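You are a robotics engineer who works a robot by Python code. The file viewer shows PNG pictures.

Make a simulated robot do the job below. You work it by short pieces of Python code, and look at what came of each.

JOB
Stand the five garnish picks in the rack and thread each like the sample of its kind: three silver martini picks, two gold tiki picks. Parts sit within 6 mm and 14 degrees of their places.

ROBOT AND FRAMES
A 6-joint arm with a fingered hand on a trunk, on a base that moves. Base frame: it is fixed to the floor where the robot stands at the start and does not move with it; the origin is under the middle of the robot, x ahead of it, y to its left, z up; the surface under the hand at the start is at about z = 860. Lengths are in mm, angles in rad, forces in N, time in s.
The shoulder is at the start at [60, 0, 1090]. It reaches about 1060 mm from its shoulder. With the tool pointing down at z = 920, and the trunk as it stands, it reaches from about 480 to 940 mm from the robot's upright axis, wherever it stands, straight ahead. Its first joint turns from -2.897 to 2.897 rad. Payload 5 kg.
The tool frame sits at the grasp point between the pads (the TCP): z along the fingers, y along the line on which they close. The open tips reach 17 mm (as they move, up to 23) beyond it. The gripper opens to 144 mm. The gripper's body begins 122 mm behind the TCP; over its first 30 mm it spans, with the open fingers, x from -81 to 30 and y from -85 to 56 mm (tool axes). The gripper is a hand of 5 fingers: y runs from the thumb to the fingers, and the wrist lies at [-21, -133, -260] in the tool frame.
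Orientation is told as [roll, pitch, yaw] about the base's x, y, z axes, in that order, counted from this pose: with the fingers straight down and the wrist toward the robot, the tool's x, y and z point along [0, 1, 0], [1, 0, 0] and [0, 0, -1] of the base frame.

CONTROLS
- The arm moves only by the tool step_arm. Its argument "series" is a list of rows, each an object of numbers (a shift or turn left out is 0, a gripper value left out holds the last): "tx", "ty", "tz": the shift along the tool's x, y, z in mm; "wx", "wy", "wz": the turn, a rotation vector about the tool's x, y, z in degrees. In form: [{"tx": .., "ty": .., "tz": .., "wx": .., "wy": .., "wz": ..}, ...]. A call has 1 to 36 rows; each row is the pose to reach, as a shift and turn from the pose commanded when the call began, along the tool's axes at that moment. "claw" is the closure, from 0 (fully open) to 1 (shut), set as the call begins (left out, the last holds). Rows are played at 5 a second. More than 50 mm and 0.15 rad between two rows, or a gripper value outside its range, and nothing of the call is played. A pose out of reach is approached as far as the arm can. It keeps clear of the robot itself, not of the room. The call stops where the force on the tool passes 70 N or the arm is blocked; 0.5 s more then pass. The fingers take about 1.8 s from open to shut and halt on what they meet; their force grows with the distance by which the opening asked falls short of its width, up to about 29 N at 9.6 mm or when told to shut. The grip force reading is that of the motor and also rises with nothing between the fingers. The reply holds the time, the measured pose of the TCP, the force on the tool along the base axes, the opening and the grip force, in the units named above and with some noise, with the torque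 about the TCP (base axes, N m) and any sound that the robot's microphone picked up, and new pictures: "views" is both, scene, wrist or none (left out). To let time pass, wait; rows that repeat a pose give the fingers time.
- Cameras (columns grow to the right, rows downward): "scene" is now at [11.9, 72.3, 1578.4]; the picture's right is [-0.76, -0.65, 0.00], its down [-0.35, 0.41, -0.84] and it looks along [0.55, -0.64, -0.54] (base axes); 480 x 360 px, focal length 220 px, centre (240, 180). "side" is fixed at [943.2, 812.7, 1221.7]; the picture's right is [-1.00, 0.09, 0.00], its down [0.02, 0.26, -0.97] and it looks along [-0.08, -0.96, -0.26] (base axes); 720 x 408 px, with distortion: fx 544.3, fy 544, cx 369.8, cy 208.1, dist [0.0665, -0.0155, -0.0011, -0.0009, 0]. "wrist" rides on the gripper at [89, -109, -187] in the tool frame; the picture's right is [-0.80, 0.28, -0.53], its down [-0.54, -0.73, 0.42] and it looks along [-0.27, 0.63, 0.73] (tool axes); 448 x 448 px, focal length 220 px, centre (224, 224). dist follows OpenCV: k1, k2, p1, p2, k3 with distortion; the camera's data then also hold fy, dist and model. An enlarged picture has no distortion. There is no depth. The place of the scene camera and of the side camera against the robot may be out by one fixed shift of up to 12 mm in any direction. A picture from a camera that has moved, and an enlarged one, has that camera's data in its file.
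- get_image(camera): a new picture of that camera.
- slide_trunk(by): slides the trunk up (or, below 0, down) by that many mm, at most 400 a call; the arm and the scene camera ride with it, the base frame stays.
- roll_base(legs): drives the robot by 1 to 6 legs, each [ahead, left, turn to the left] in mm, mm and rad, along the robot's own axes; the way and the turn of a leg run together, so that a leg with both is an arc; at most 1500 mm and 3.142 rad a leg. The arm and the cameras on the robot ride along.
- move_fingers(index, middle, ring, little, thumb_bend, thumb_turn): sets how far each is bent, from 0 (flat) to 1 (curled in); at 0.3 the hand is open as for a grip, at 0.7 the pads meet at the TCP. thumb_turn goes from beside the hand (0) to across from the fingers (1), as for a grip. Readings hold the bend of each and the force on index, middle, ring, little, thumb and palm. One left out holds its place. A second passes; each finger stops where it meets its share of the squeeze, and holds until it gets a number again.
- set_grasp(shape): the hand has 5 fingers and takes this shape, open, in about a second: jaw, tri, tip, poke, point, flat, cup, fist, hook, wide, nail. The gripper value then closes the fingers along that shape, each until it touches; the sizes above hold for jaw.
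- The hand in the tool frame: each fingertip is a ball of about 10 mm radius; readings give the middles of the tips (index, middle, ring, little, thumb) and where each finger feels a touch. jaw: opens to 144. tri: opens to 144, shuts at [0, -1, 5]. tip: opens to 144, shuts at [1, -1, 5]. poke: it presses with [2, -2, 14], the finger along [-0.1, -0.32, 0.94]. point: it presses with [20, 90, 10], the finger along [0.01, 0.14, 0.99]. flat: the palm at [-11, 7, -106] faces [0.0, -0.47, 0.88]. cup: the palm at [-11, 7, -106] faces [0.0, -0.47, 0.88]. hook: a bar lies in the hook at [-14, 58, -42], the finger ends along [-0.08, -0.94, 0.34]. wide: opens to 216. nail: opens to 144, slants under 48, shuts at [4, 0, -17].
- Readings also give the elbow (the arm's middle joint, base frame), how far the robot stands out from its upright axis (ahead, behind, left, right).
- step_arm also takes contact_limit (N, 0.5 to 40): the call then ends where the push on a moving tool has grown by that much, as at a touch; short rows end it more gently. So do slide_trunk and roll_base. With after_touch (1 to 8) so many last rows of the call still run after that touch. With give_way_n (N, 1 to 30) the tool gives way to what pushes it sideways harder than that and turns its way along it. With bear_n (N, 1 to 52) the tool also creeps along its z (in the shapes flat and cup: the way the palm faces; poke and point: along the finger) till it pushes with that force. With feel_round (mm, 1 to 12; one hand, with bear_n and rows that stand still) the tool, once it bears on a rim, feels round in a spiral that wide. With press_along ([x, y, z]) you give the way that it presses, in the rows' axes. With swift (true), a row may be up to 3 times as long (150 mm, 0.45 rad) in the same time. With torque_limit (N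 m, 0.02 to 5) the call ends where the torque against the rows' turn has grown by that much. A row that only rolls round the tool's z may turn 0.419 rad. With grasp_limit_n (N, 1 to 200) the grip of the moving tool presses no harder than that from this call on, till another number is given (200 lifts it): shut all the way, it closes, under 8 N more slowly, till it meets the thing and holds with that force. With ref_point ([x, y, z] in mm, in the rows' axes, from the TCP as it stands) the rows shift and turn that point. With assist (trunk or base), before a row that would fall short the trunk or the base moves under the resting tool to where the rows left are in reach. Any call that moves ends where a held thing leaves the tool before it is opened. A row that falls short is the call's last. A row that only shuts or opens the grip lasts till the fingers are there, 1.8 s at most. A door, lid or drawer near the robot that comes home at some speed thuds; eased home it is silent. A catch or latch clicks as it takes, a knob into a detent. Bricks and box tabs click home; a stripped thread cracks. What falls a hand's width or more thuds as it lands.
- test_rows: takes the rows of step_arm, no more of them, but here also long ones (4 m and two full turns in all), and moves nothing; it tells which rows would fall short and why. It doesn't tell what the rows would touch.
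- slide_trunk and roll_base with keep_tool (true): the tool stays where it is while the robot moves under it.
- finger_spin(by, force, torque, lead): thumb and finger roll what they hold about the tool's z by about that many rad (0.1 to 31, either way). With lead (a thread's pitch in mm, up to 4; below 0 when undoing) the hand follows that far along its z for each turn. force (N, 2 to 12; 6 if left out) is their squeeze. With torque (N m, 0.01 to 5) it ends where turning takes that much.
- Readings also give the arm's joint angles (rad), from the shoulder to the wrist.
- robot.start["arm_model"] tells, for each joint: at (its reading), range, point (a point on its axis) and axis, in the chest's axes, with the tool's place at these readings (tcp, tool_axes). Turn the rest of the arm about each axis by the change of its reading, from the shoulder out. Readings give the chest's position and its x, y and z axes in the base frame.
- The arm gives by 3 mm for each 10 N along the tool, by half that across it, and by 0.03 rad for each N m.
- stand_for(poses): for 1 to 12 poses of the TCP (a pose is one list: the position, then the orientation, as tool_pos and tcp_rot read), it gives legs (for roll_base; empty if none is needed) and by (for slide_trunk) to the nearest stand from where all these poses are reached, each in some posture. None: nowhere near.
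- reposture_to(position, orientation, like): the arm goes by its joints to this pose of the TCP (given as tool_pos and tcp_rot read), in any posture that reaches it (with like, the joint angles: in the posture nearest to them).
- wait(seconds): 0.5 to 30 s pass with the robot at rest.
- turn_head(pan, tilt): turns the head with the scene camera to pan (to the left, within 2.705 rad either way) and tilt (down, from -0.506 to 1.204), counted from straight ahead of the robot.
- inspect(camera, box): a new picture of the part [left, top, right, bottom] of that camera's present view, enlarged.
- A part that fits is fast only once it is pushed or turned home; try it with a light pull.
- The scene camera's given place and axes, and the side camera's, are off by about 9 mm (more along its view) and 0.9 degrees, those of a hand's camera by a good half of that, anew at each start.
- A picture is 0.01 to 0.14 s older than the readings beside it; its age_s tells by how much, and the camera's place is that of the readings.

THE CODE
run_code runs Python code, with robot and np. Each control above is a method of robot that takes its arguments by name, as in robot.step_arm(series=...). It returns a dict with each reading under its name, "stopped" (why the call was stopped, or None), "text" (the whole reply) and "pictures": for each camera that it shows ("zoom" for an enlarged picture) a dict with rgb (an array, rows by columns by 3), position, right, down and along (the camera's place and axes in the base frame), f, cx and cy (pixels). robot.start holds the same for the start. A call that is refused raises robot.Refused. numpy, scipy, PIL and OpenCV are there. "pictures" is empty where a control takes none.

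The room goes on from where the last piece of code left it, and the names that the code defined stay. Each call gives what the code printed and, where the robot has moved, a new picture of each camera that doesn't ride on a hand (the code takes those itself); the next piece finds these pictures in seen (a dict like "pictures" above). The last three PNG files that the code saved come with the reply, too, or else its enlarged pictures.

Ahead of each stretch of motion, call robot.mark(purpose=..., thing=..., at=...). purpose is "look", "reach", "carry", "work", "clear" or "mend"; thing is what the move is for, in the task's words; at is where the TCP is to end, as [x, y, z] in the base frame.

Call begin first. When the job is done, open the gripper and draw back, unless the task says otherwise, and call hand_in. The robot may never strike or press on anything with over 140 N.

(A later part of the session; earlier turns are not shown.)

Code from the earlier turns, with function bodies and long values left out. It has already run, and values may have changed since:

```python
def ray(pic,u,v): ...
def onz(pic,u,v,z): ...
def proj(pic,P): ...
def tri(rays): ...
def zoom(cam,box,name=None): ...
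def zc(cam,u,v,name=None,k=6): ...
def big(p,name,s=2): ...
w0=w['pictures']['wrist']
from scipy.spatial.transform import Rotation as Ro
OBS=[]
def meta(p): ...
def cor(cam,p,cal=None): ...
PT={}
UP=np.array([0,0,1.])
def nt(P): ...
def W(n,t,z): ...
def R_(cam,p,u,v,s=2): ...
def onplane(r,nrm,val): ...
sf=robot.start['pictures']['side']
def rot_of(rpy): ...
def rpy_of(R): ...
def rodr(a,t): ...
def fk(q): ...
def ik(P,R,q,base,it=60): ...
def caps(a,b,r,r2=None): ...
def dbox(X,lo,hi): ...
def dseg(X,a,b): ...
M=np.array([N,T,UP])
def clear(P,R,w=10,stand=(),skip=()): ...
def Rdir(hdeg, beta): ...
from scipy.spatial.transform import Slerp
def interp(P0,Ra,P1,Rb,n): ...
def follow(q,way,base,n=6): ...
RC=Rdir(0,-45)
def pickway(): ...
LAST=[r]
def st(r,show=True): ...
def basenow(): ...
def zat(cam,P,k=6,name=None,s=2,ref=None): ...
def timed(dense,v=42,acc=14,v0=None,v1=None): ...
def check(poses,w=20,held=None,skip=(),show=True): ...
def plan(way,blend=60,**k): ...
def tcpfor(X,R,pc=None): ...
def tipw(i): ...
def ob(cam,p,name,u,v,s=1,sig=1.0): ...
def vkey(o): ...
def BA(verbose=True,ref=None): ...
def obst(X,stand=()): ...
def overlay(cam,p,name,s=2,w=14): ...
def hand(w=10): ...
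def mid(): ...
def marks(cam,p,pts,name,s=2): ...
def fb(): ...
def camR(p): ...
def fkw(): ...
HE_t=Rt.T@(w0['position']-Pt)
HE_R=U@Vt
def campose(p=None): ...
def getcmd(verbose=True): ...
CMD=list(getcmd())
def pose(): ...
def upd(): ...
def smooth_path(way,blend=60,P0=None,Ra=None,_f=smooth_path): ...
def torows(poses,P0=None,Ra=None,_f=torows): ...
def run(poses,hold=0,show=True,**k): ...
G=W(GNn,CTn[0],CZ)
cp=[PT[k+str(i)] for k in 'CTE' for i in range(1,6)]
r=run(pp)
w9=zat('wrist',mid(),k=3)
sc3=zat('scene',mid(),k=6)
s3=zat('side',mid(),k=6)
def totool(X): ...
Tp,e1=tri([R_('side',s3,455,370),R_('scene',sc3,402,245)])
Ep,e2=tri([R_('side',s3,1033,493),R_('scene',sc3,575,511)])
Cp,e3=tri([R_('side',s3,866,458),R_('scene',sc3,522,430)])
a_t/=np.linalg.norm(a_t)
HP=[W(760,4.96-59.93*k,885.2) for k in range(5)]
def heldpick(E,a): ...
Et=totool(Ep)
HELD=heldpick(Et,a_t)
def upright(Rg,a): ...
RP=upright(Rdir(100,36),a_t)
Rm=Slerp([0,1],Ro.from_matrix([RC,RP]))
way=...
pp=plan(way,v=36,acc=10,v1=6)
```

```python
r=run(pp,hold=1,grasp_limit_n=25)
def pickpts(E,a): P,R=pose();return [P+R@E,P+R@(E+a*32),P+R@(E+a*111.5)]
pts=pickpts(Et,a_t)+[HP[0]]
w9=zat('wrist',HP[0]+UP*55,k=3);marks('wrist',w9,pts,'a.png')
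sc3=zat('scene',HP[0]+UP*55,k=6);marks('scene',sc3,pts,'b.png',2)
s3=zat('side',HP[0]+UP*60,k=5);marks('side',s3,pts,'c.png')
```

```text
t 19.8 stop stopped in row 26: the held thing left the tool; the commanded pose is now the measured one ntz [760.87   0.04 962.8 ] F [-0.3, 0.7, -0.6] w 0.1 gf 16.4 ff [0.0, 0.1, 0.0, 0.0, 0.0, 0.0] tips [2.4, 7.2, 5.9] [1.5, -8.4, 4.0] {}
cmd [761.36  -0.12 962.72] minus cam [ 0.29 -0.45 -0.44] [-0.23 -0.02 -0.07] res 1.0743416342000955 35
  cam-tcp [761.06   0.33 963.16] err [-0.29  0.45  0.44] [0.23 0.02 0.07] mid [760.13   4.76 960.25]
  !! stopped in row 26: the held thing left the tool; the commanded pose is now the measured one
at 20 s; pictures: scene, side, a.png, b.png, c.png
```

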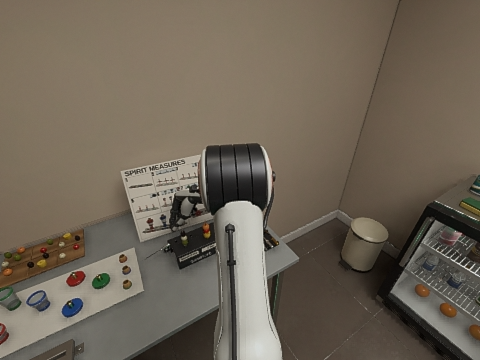

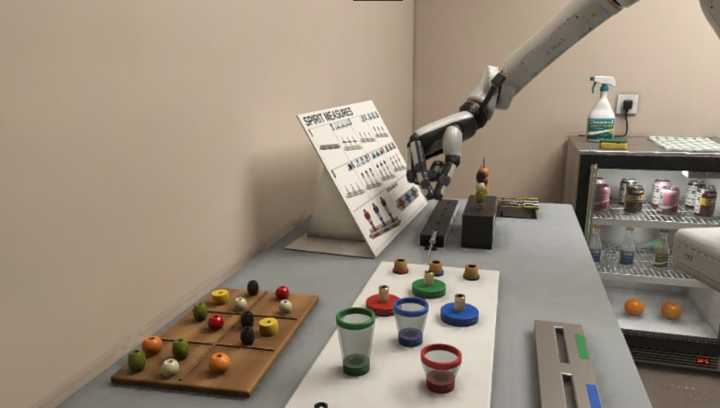

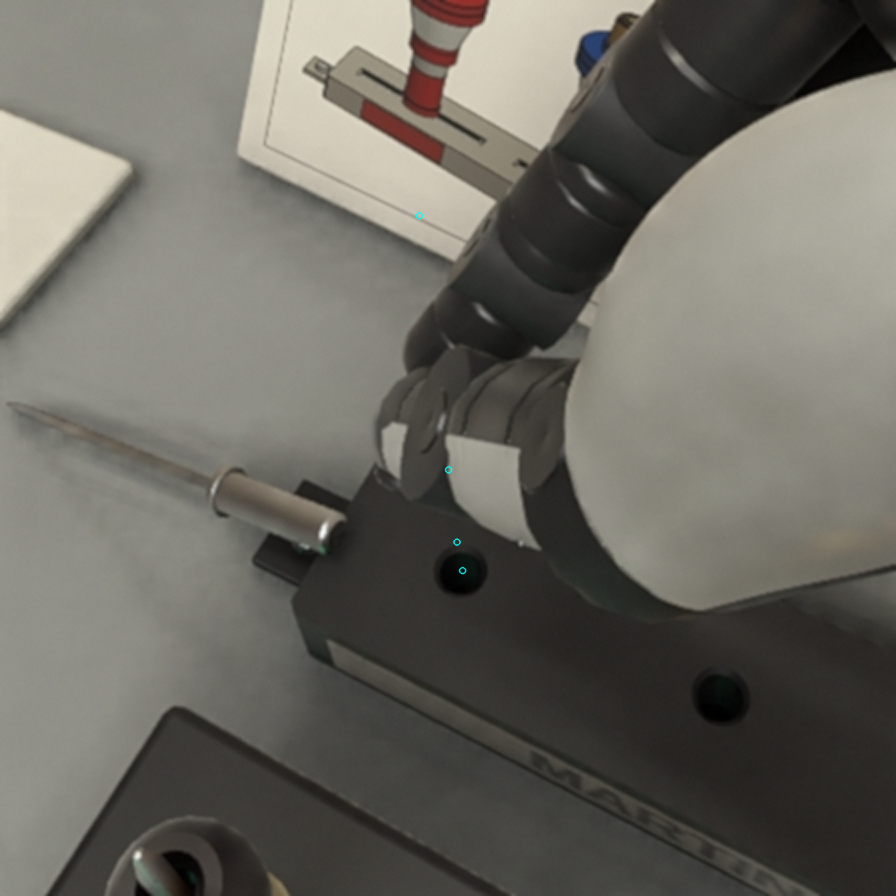

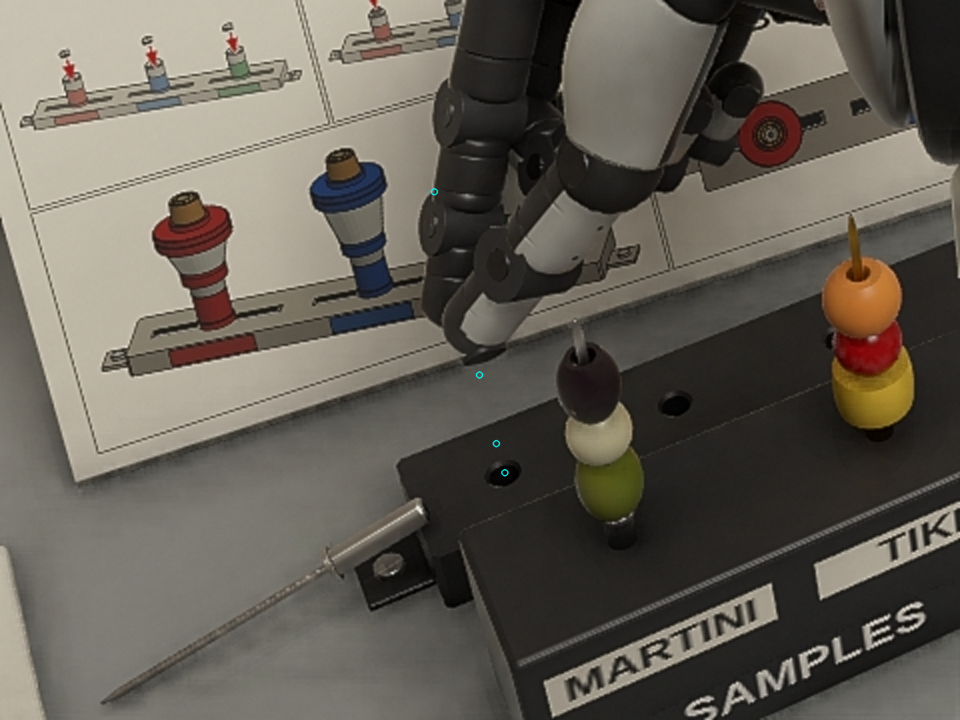

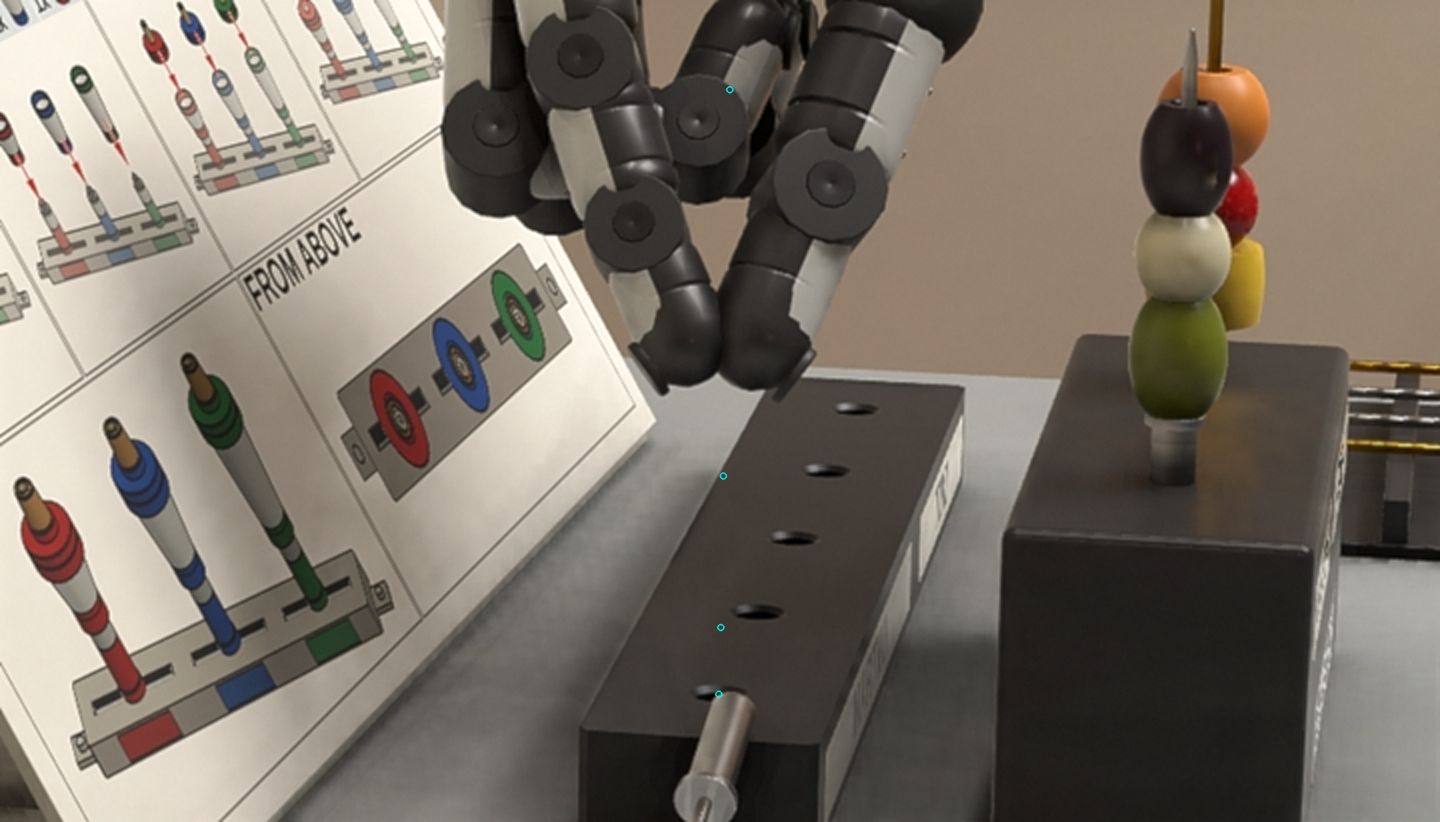

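```python
print(LAST[0]['text'])
ob('wrist',w9,'H1',461,571,2);ob('wrist',w9,'H2',721,696,2);ob('scene',sc3,'H1',503,473,2);ob('scene',sc3,'H2',676,403,2)
ob('scene',sc3,'mtip',576,320,2);ob('scene',sc3,'ttip',851,213,2);ob('wrist',w9,'mtip',141,856,2,2)
X0=W(755,90,872)
w10=zat('wrist',X0,k=5,name='a.png');sc4=zat('scene',X0,k=6,name='b.png',s=3);s4=zat('side',X0,k=6,name='c.png')
```

```text
t: 19.8
tool_pos: [716.8, -255.2, 962.8]
tcp_rot: [0.623, -0.017, -0.17]
wrist_force: [-0.3, 0.7, -0.6]
ft_torque: [0.02, 0.01, -0.02]
grip_width: 0.1
grip_force: 16.4
shape: tip
bend: [0.7, 0.93, 0.95, 0.97, 0.7, 1.0]
finger forces: [0.0, 0.1, 0.0, 0.0, 0.0, 0.0]
fingertips: [[2.4, 7.2, 5.9], [-13.0, -5.1, -67.9], [-35.9, -10.2, -78.7], [-52.6, -12.0, -87.8], [1.5, -8.4, 4.0]]
joint angles: [0.766, 0.463, 0.0, 1.792, 0.841, 1.096, -1.431]
elbow: [305.7, -161.3, 1387.7]
joints allow a turn about the tool's z of: [2.793, -1.396]
trunk travel left (down, up): [-499.0, 91.0]
robot x, y, heading: [102.1, -28.0, 0.003]
stands out: [665.0, 319.0, 319.0, 435.0]
chest position: [107.6, -26.5, 1090.4]
chest axes: [[1.0, 0.0, -0.0009], [0.0, 1.0, 0.0006], [0.0009, -0.0006, 1.0]]
head pan, tilt: [-0.862, 0.567]
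stopped in row 26: the held thing left the tool; the commanded pose is now the measured one
at 20 s; pictures: a.png, b.png, c.png
```

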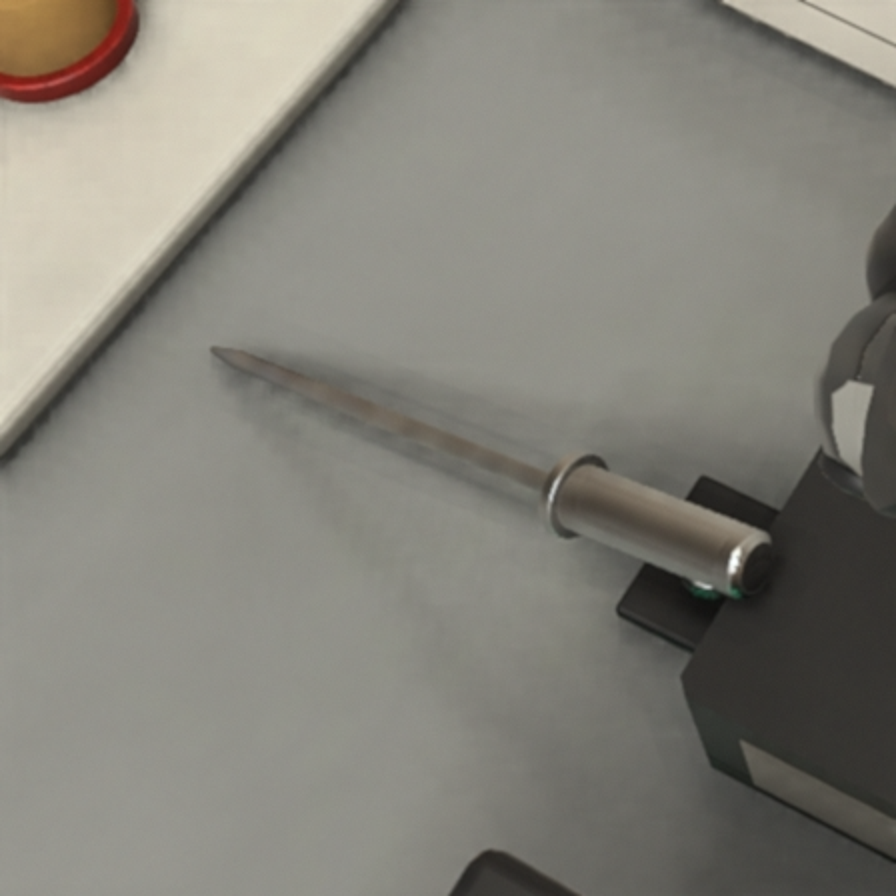

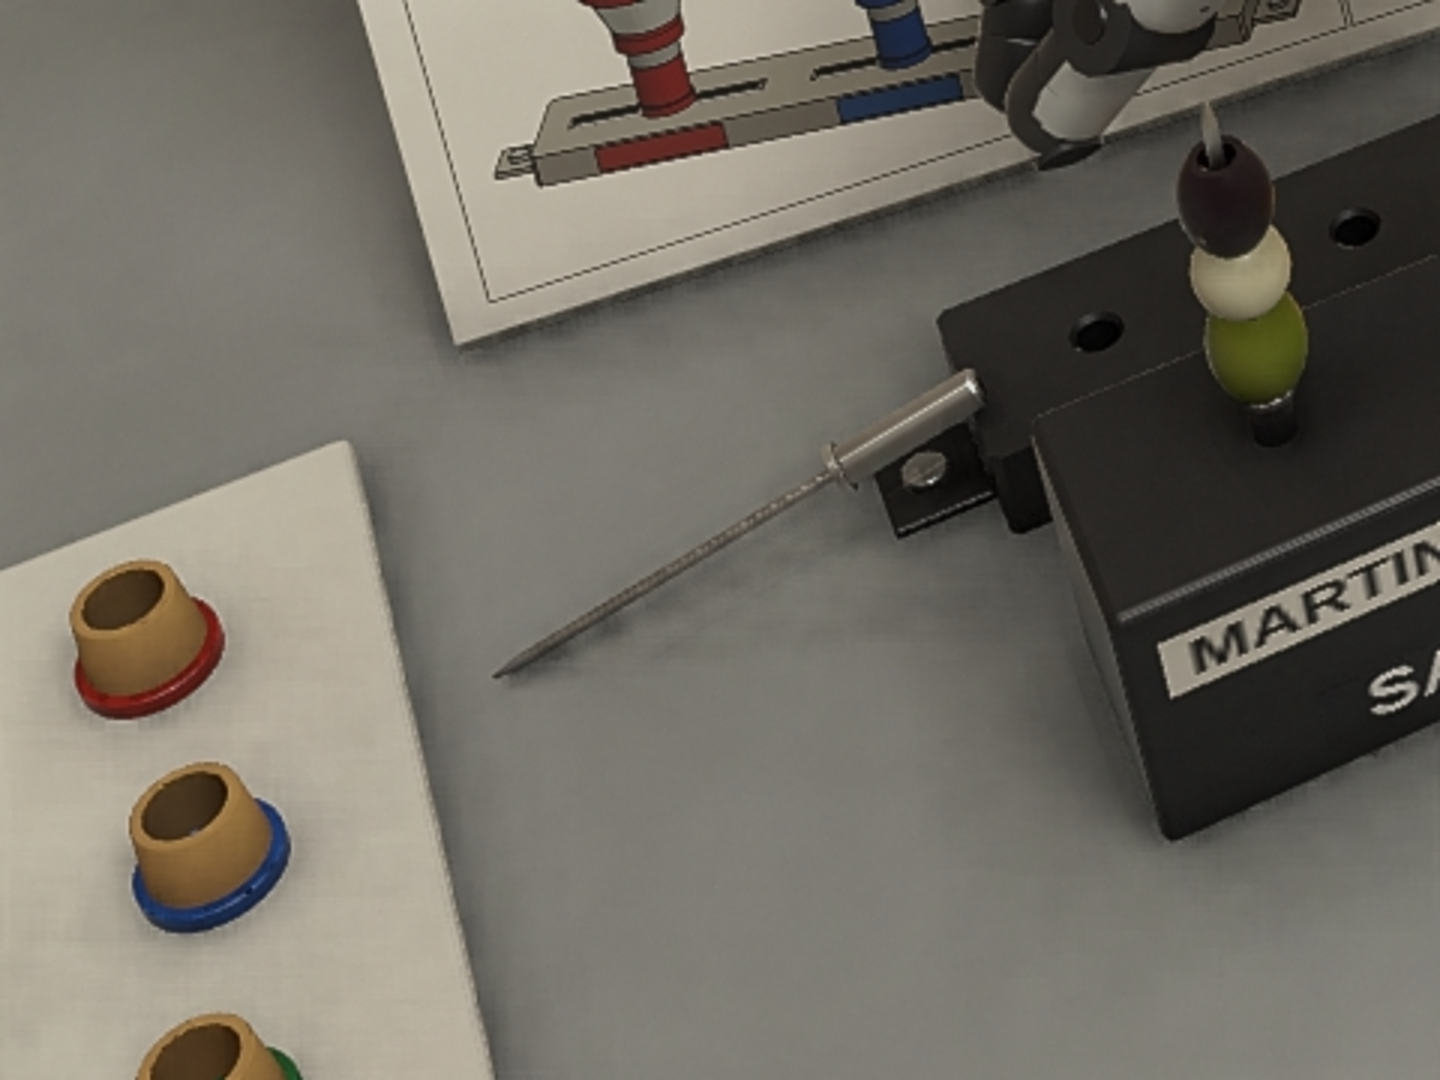

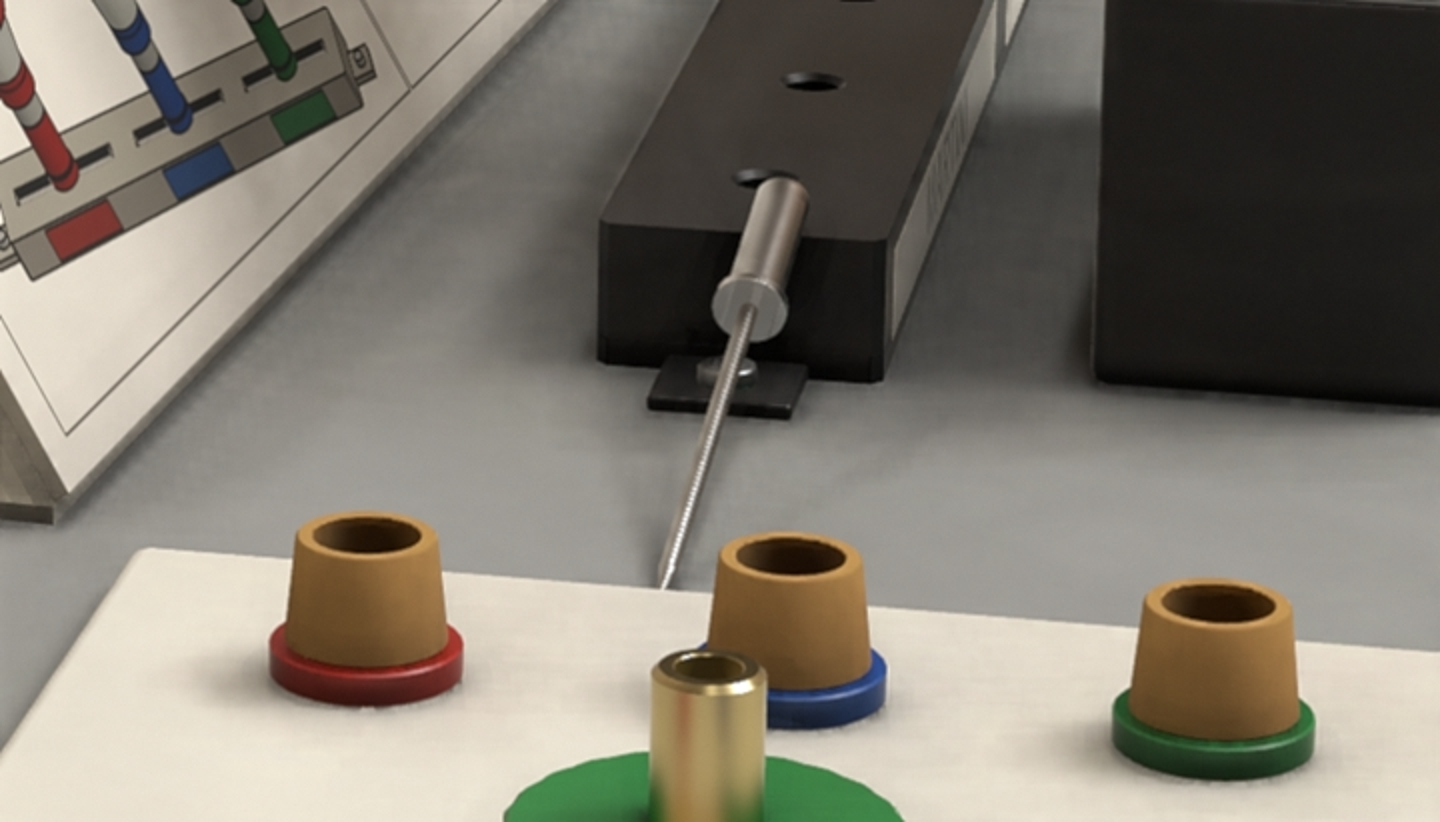

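```python
ob('wrist',w10,'bolt',706,583,2,5);ob('scene',sc4,'bolt',924,468,3);ob('scene',sc4,'H1',1096,331,3);ob('scene',sc4,'H2',1355,227,3)
OBS.pop(-4)
ob('wrist',w10,'dt',211,350,2);ob('scene',sc4,'dt',495,677,3)
ob('wrist',w10,'dc',570,494,2,2);ob('scene',sc4,'dc',837,466,3,1.5);ob('side',s4,'dc',750,309,2)
ob('wrist',w10,'de',752,564,2,1.5);ob('scene',sc4,'de',976,385,3,1.5)
for n,a_,b_ in [('k1',(124,596),(366,535)),('k2',(184,801),(791,556)),('k3',(197,1053),(1218,604))]: ob('scene',sc4,n,*a_,3);ob('side',s4,n,*b_,2)
sd=BA()
for n in ['dt','dc','de','H1','H2','H4','H5','k1','k2','k3','mtip','ttip','C3','T3']: print(n,nt(PT[n]),sd.get(n))
_ob1=obst
def obst(X,stand=()):
    D=_ob1(X,stand);D['corks']=dbox(X,(660,185,860),(810,220,890));D['lids']=dbox(X,(620,260,860),(820,385,903));return D
a_w=PT['dt']-PT['dc'];a_w/=np.linalg.norm(a_w);print(nt(a_w))
def Rgrasp(a,al,roll=0):
    y=np.cross(a,UP);y/=np.linalg.norm(y);y=rodr(a,np.radians(roll))@y;p=np.cross(y,a)
    if p[2]>0:p=-p
    al=np.radians(al);x=a*np.cos(al)+p*np.sin(al);z=-a*np.sin(al)+p*np.cos(al);return np.array([x,np.cross(z,x),z]).T
RG=Rgrasp(a_w,38);print(M@RG)
G=PT['dc']+a_w*16;print(nt(G))
sk=[('index','table'),('thumb','table')]
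print(clear(tcpfor(G,RG),RG,w=14)[:6])
Rm=Slerp([0,1],Ro.from_matrix([CMD[1],RG]))
way=[(W(755,50,985),Rm(.5).as_matrix()),(tcpfor(G+UP*60,RG),RG,25),(tcpfor(G+UP*20,RG),RG)]
pp=plan(way,v=38,acc=12,v1=7);check(pp,w=14,skip=sk);print(robot.test_rows(series=torows(pp))['text'])
```

```text
side [ 3.46 -1.28 12.99] [ 0.19 -0.06  0.64] sd [2.2  1.96 3.34]
scene [ 0.38 11.82  6.11] [ 0.02 -0.15  0.88] sd [2.13 2.43 2.12]
wrist [ 8.63 -1.35 -2.41] [-0.15 -0.29  0.03] sd [0.48 0.45 0.58]
stands [[-0.16  0.88 -0.61]] rms 0.3450833372126434 []
dt [756.19 140.14 860.39] [0.8  0.79 1.1 ]
dc [753.97  64.49 881.78] [0.56 0.69 0.72]
de [753.29  32.98 890.31] [0.96 0.62 1.77]
H1 [759.82   5.02 885.17] [0.46 0.45 0.63]
H2 [759.84 -54.98 885.19] [0.41 0.38 0.63]
H4 [ 759.87 -174.93  885.2 ] [0.45 0.46 0.64]
H5 [ 759.88 -234.88  885.15] [0.53 0.6  0.61]
k1 [789.78 200.76 889.43] [0.74 0.95 0.85]
k2 [729.42 195.81 889.54] [0.69 0.9  0.83]
k3 [669.38 200.25 889.19] [0.7  0.9  0.83]
mtip [ 671.25  -13.85 1022.57] [0.38 0.41 0.57]
ttip [ 671.08  -98.2  1022.61] [0.48 0.77 0.61]
C3 [ 577.34 -285.6   877.23] [0.52 0.57 0.51]
T3 [ 656.68 -285.8   876.77] [0.53 0.54 0.49]
[ 0.03  0.96 -0.27]
[[ 0.02  1.   -0.02]
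 [ 0.59 -0.03 -0.81]
 [-0.81 -0.   -0.59]]
[754.42  79.88 877.42]
[(-2.2, 'cam', 'lids'), (5.9, 'thumb', 'table'), (6.3, 'index', 'table'), (23.9, 'index', 'corks'), (24.9, 'thumb', 'corks'), (33.8, 'palm', 'corks')]
rows 18 ikerr 0.0 sv 53 dj 0.41 clear [(17.8, 'cam', 'lids', 17), (22.2, 'cam', 'lids', 16)] held [] q [-0.16  0.6   1.84 -1.74  1.25  0.84]
every row is in reach
fingertips at the last pose, as now bent (base frame): [[745.0, -180.0, 896.0], [751.0, -128.0, 952.0], [745.0, -130.0, 976.0], [742.0, -132.0, 995.0], [730.0, -173.0, 898.0]]
at 20 s; pictures: scene, side
```

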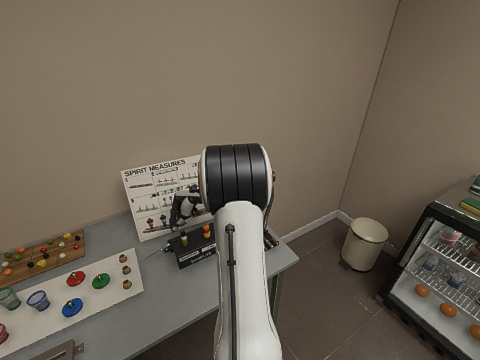

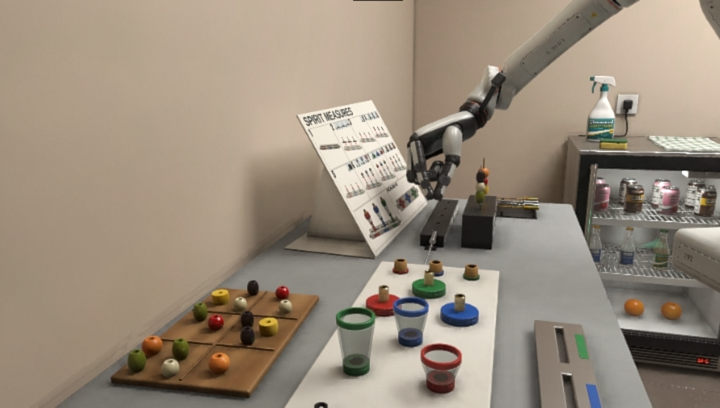

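```python
for n,a_,b_ in [('blue',(sf,460,296,1),(w0,251,268)),('green',(sf,429,273,1),(w0,329,305))]:
    P,e=tri([R_('side',*a_),R_('wrist',*b_)]);print(n,nt(P),e)
for ro in (-10,10):
    RG=Rgrasp(a_w,38,ro);print(ro,nt(tcpfor(G,RG)+RG@np.array([89,-109,-187])),clear(tcpfor(G,RG),RG,w=14)[:4])
ro=max((-10,10),key=lambda x:(Rgrasp(a_w,38,x)@np.array([89,-109,-187]))[2]);RG=Rgrasp(a_w,38,ro)
Rm=Slerp([0,1],Ro.from_matrix([CMD[1],RG]))
way=[(W(752,50,985),Rm(.5).as_matrix()),(tcpfor(G+UP*60,RG),RG,25),(tcpfor(G+UP*20,RG),RG)]
pp=plan(way,v=34,acc=12,v1=7);cl,e=check(pp,w=14,skip=sk)
if cl>12 and e<1:
    robot.mark(purpose='mend',thing='silver martini pick',at=tcpfor(G,RG).tolist())
    r=run(pp,hold=1,claw=0.91,grasp_limit_n=5)
    dp=[PT[k] for k in ('dt','dc','de')]+[G]
    w9=zat('wrist',G+UP*5,k=3);marks('wrist',w9,dp+fb(),'a.png')
    sc3=zat('scene',G,k=6);marks('scene',sc3,dp+fb(),'b.png',2)
    s3=zat('side',G,k=6);marks('side',s3,dp+fb(),'c.png')
```

```text
blue [672.71 351.8  899.49] [1.084277074812472, 1.0842770748122565]
green [728.71 273.6  898.95] [0.2280728519539596, 0.22807285195418836]
-10 [636.4  285.25 900.18] [(-21.8, 'cam', 'lids'), (3.1, 'thumb', 'table'), (9.2, 'index', 'table'), (15.3, 'thumb', 'corks')]
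10 [670.42 294.52 936.54] [(3.4, 'index', 'table'), (8.7, 'thumb', 'table'), (14.5, 'cam', 'lids'), (19.3, 'index', 'corks')]
rows 19 ikerr 0.0 sv 70 dj 0.28 clear [(25.5, 'thumb', 'sm', 3), (26.1, 'thumb', 'sm', 2)] held [] q [-0.13  0.64  1.7  -1.54  1.28  0.55]
t 24.8 stop None ntz [753.77  83.17 900.3 ] F [-0.3, 0.6, -0.9] w 14.1 gf 0.0 ff [0.0, 0.0, 0.0, 0.1, 0.0, 0.0] tips [0.5, 15.5, 5.8] [-0.5, -17.4, 3.9] {}
  cam-tcp [753.75  82.99 900.19] err [-1.77 -0.72 -0.79] [ 0.2  -0.1  -0.06] mid [752.83  79.11 897.34]
at 25 s; pictures: scene, side, a.png, b.png, c.png
```

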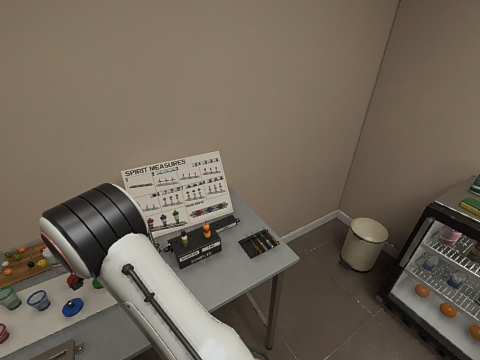

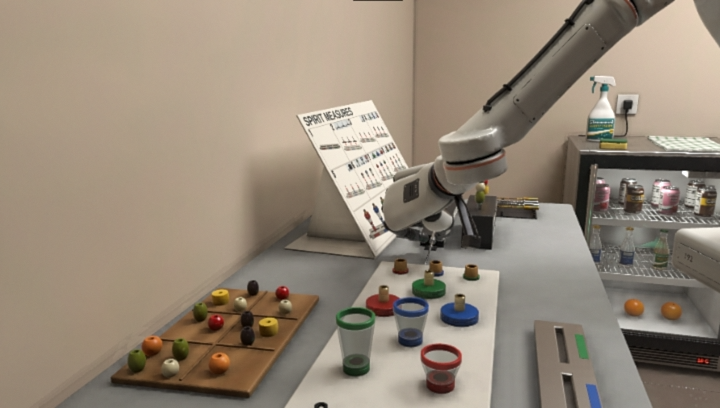

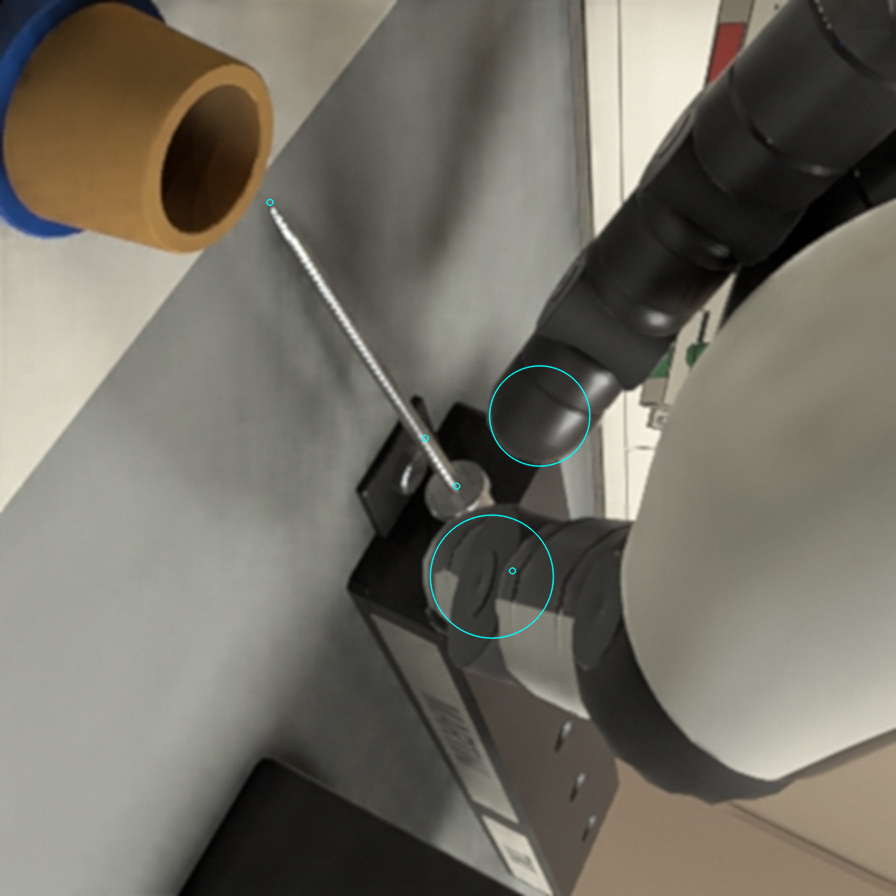

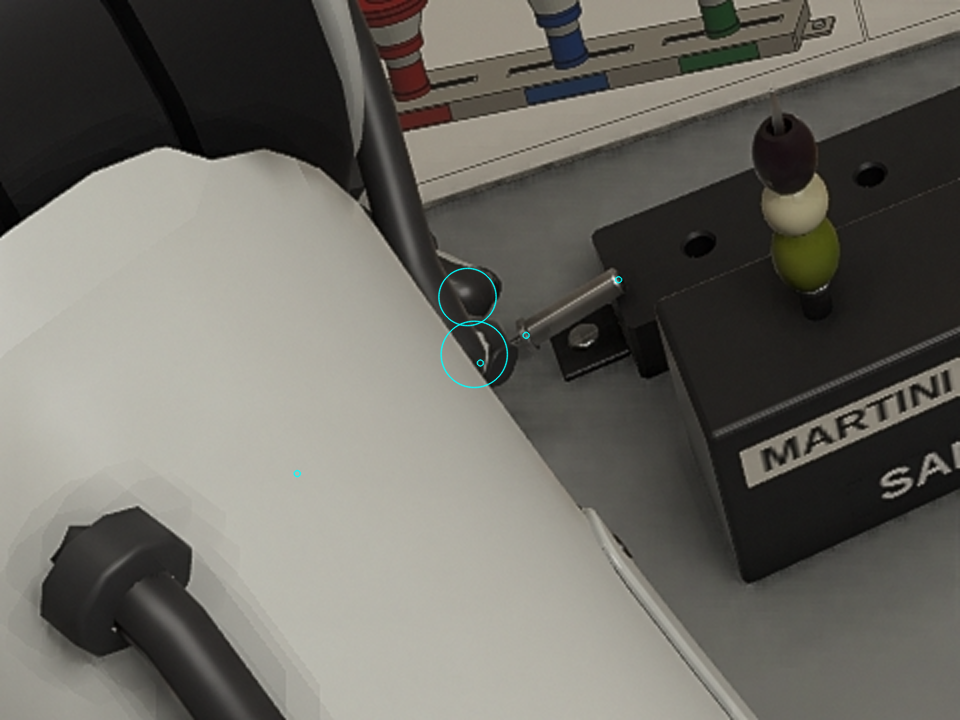

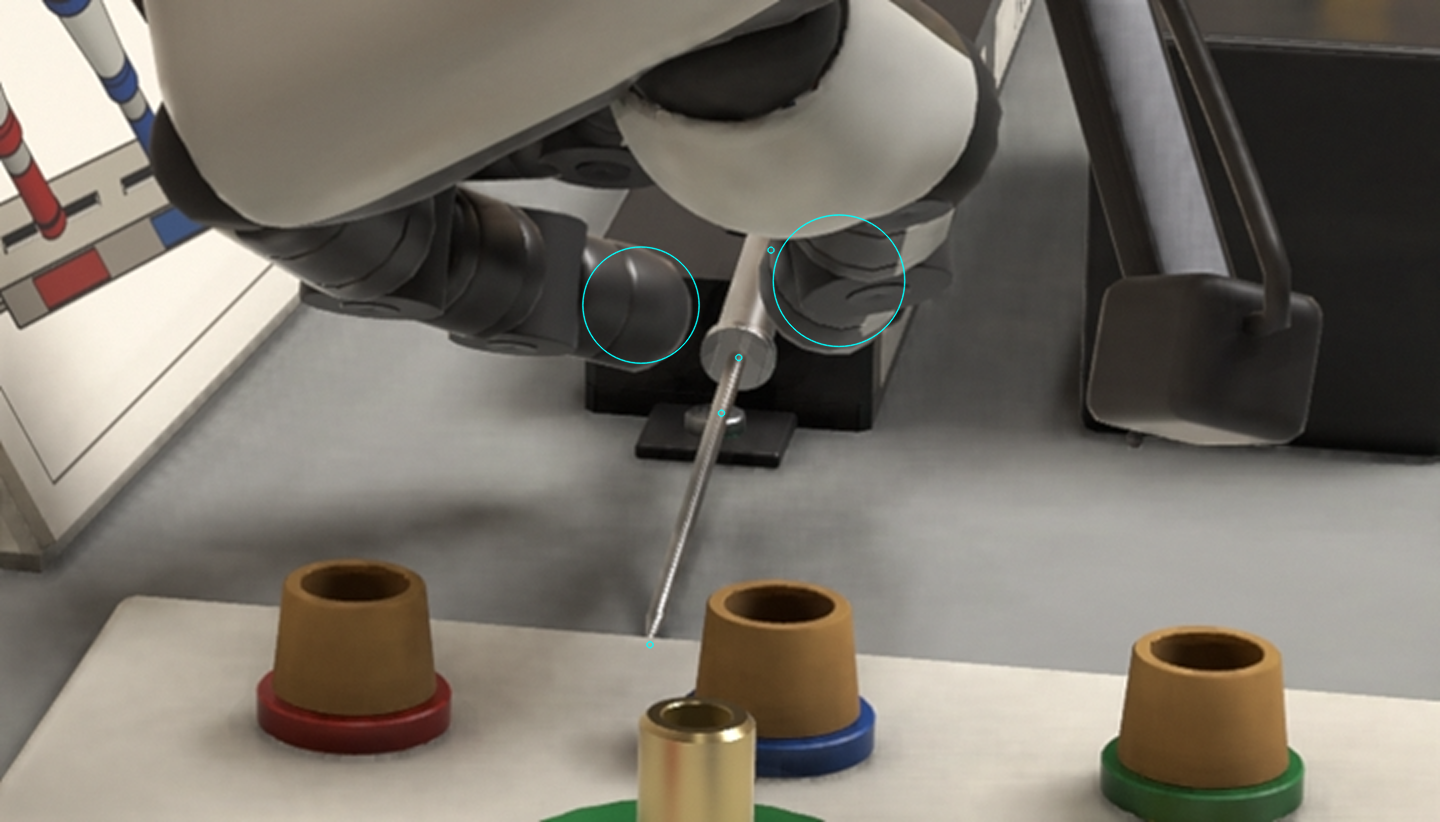

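```python
ob('wrist',w9,'dt',271,206,2);ob('wrist',w9,'dc',455,488,2)
PCs=np.array([0.17,0.0,4.05])
pp=plan([(G-RG@PCs,RG)],v=6,acc=4)
r=run(pp,hold=1,contact_limit=3)
print(totool(G),(pose()[1].T@(G-np.array(r['tool_pos']))))
w9=zat('wrist',G+UP*5,k=4);marks('wrist',w9,dp+fb(),'a.png')
s3=zat('side',G,k=6);marks('side',s3,dp+fb(),'c.png')
```

```text
t 26.2 stop None ntz [753.26  83.42 880.5 ] F [0.7, 0.1, -0.2] w 14.1 gf 0.1 ff [0.0, 0.1, 0.1, 0.1, 0.1, 0.0] tips [0.5, 15.5, 5.8] [-0.5, -17.4, 3.9] {}
  cam-tcp [752.8   81.97 879.27] err [-2.28 -1.04 -0.64] [ 0.07 -0.04 -0.18] mid [751.88  78.09 876.43]
[0.08 2.07 2.48] [0.23 1.93 4.42]
at 26 s; pictures: scene, side, a.png, c.png
```

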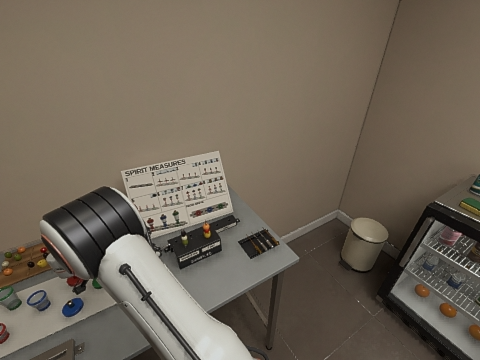

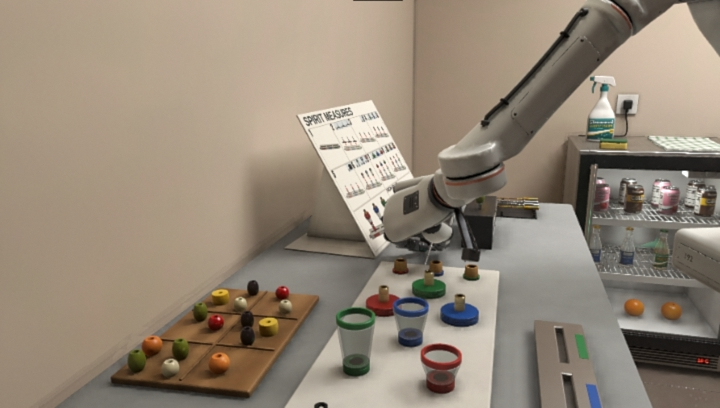

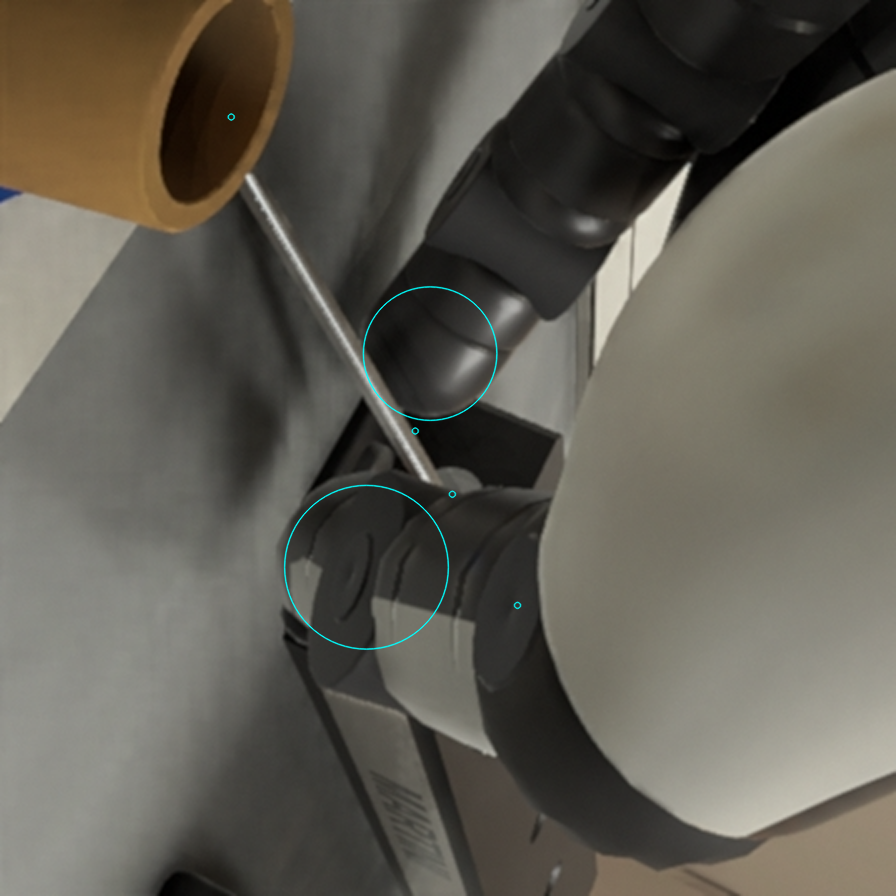

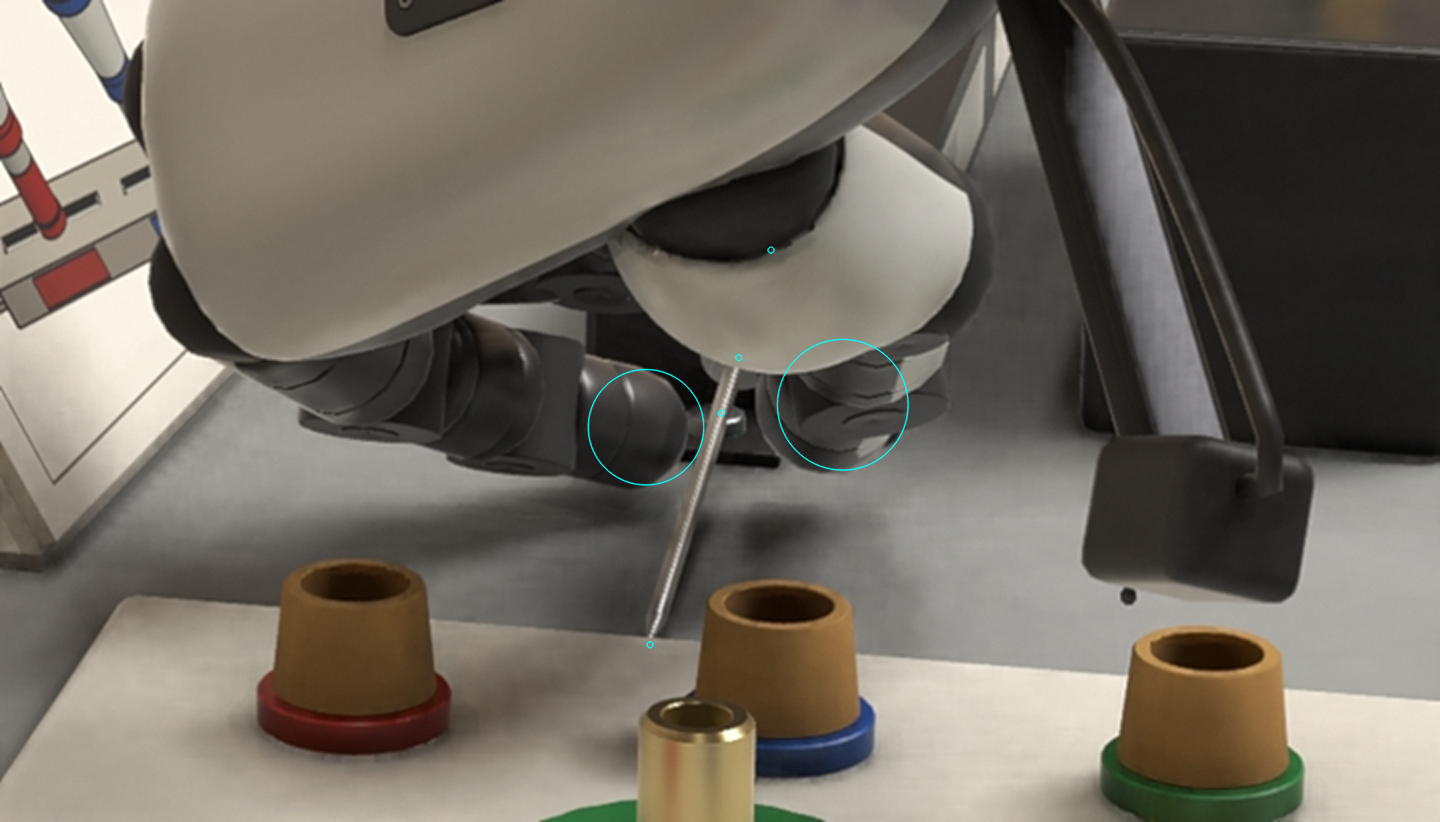

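```python
def pose(): return CMD[0].copy(),CMD[1].copy()
def fixw(p,PR=None):
    P,R=PR or CMD;q=dict(p);q['position']=P+R@HE_t;q['right'],q['down'],q['along']=(R@HE_R).T;q['good']=True;return q
_zoom=zoom
def zoom(cam,box,name=None):
    p=_zoom(cam,box,name);return fixw(p) if cam=='wrist' else p
def zat(cam,P,k=6,name=None,s=2):
    p=robot.get_image(camera=cam)['pictures'][cam]
    if cam=='wrist': p=fixw(p)
    u,v=proj(cor(cam,p),P);z=zc(cam,u,v,k=k)
    if name: big(z,name,s)
    return z
marks('wrist',fixw(w9),dp+fb(),'a.png')
w11=fixw(w9);s11=s3
r=run([tuple(CMD)],claw=1.0,grasp_limit_n=5)
robot.mark(purpose='carry',thing='silver martini pick',at=tcpfor(W(760,5,915),Rdir(101,45)).tolist())
if min(r['finger forces'][0],r['finger forces'][4])>0.8:
    r=run(plan([(CMD[0]+UP*45,RG)],v=16,acc=7))
w9=zat('wrist',mid(),k=3);marks('wrist',w9,fb(),'b.png')
s3=zat('side',mid(),k=6);marks('side',s3,fb(),'c.png')
```

```text
t 27.3 stop None ntz [753.26  83.42 880.6 ] F [0.2, -0.6, 0.0] w 3.5 gf 4.9 ff [2.9, 0.0, 0.1, 0.1, 3.0, 0.0] tips [2.0, 9.4, 4.0] [0.3, -10.8, 3.7] {'touch': [[0.8, 1.1, 4.1], None, None, None, [1.5, -2.0, 3.8]]}
  cam-tcp [752.78  81.99 879.4 ] err [-2.3  -1.02 -0.51] [ 0.09 -0.07 -0.16] mid [754.17  80.66 876.75]
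t 28.8 stop None ntz [753.96  82.07 925.1 ] F [0.2, -0.5, -0.7] w 3.1 gf 5.0 ff [3.3, 0.1, 0.0, 0.0, 3.2, 0.1] tips [2.8, 9.0, 6.2] [0.3, -10.8, 3.7] {'touch': [[1.4, 1.4, 4.0], None, None, None, [0.8, -1.3, 3.8]]}
  cam-tcp [754.33  82.41 923.66] err [-0.76 -0.61 -1.25] [ 0.25 -0.02 -0.05] mid [753.74  80.   920.78]
at 29 s; pictures: scene, side, a.png, b.png, c.png
```

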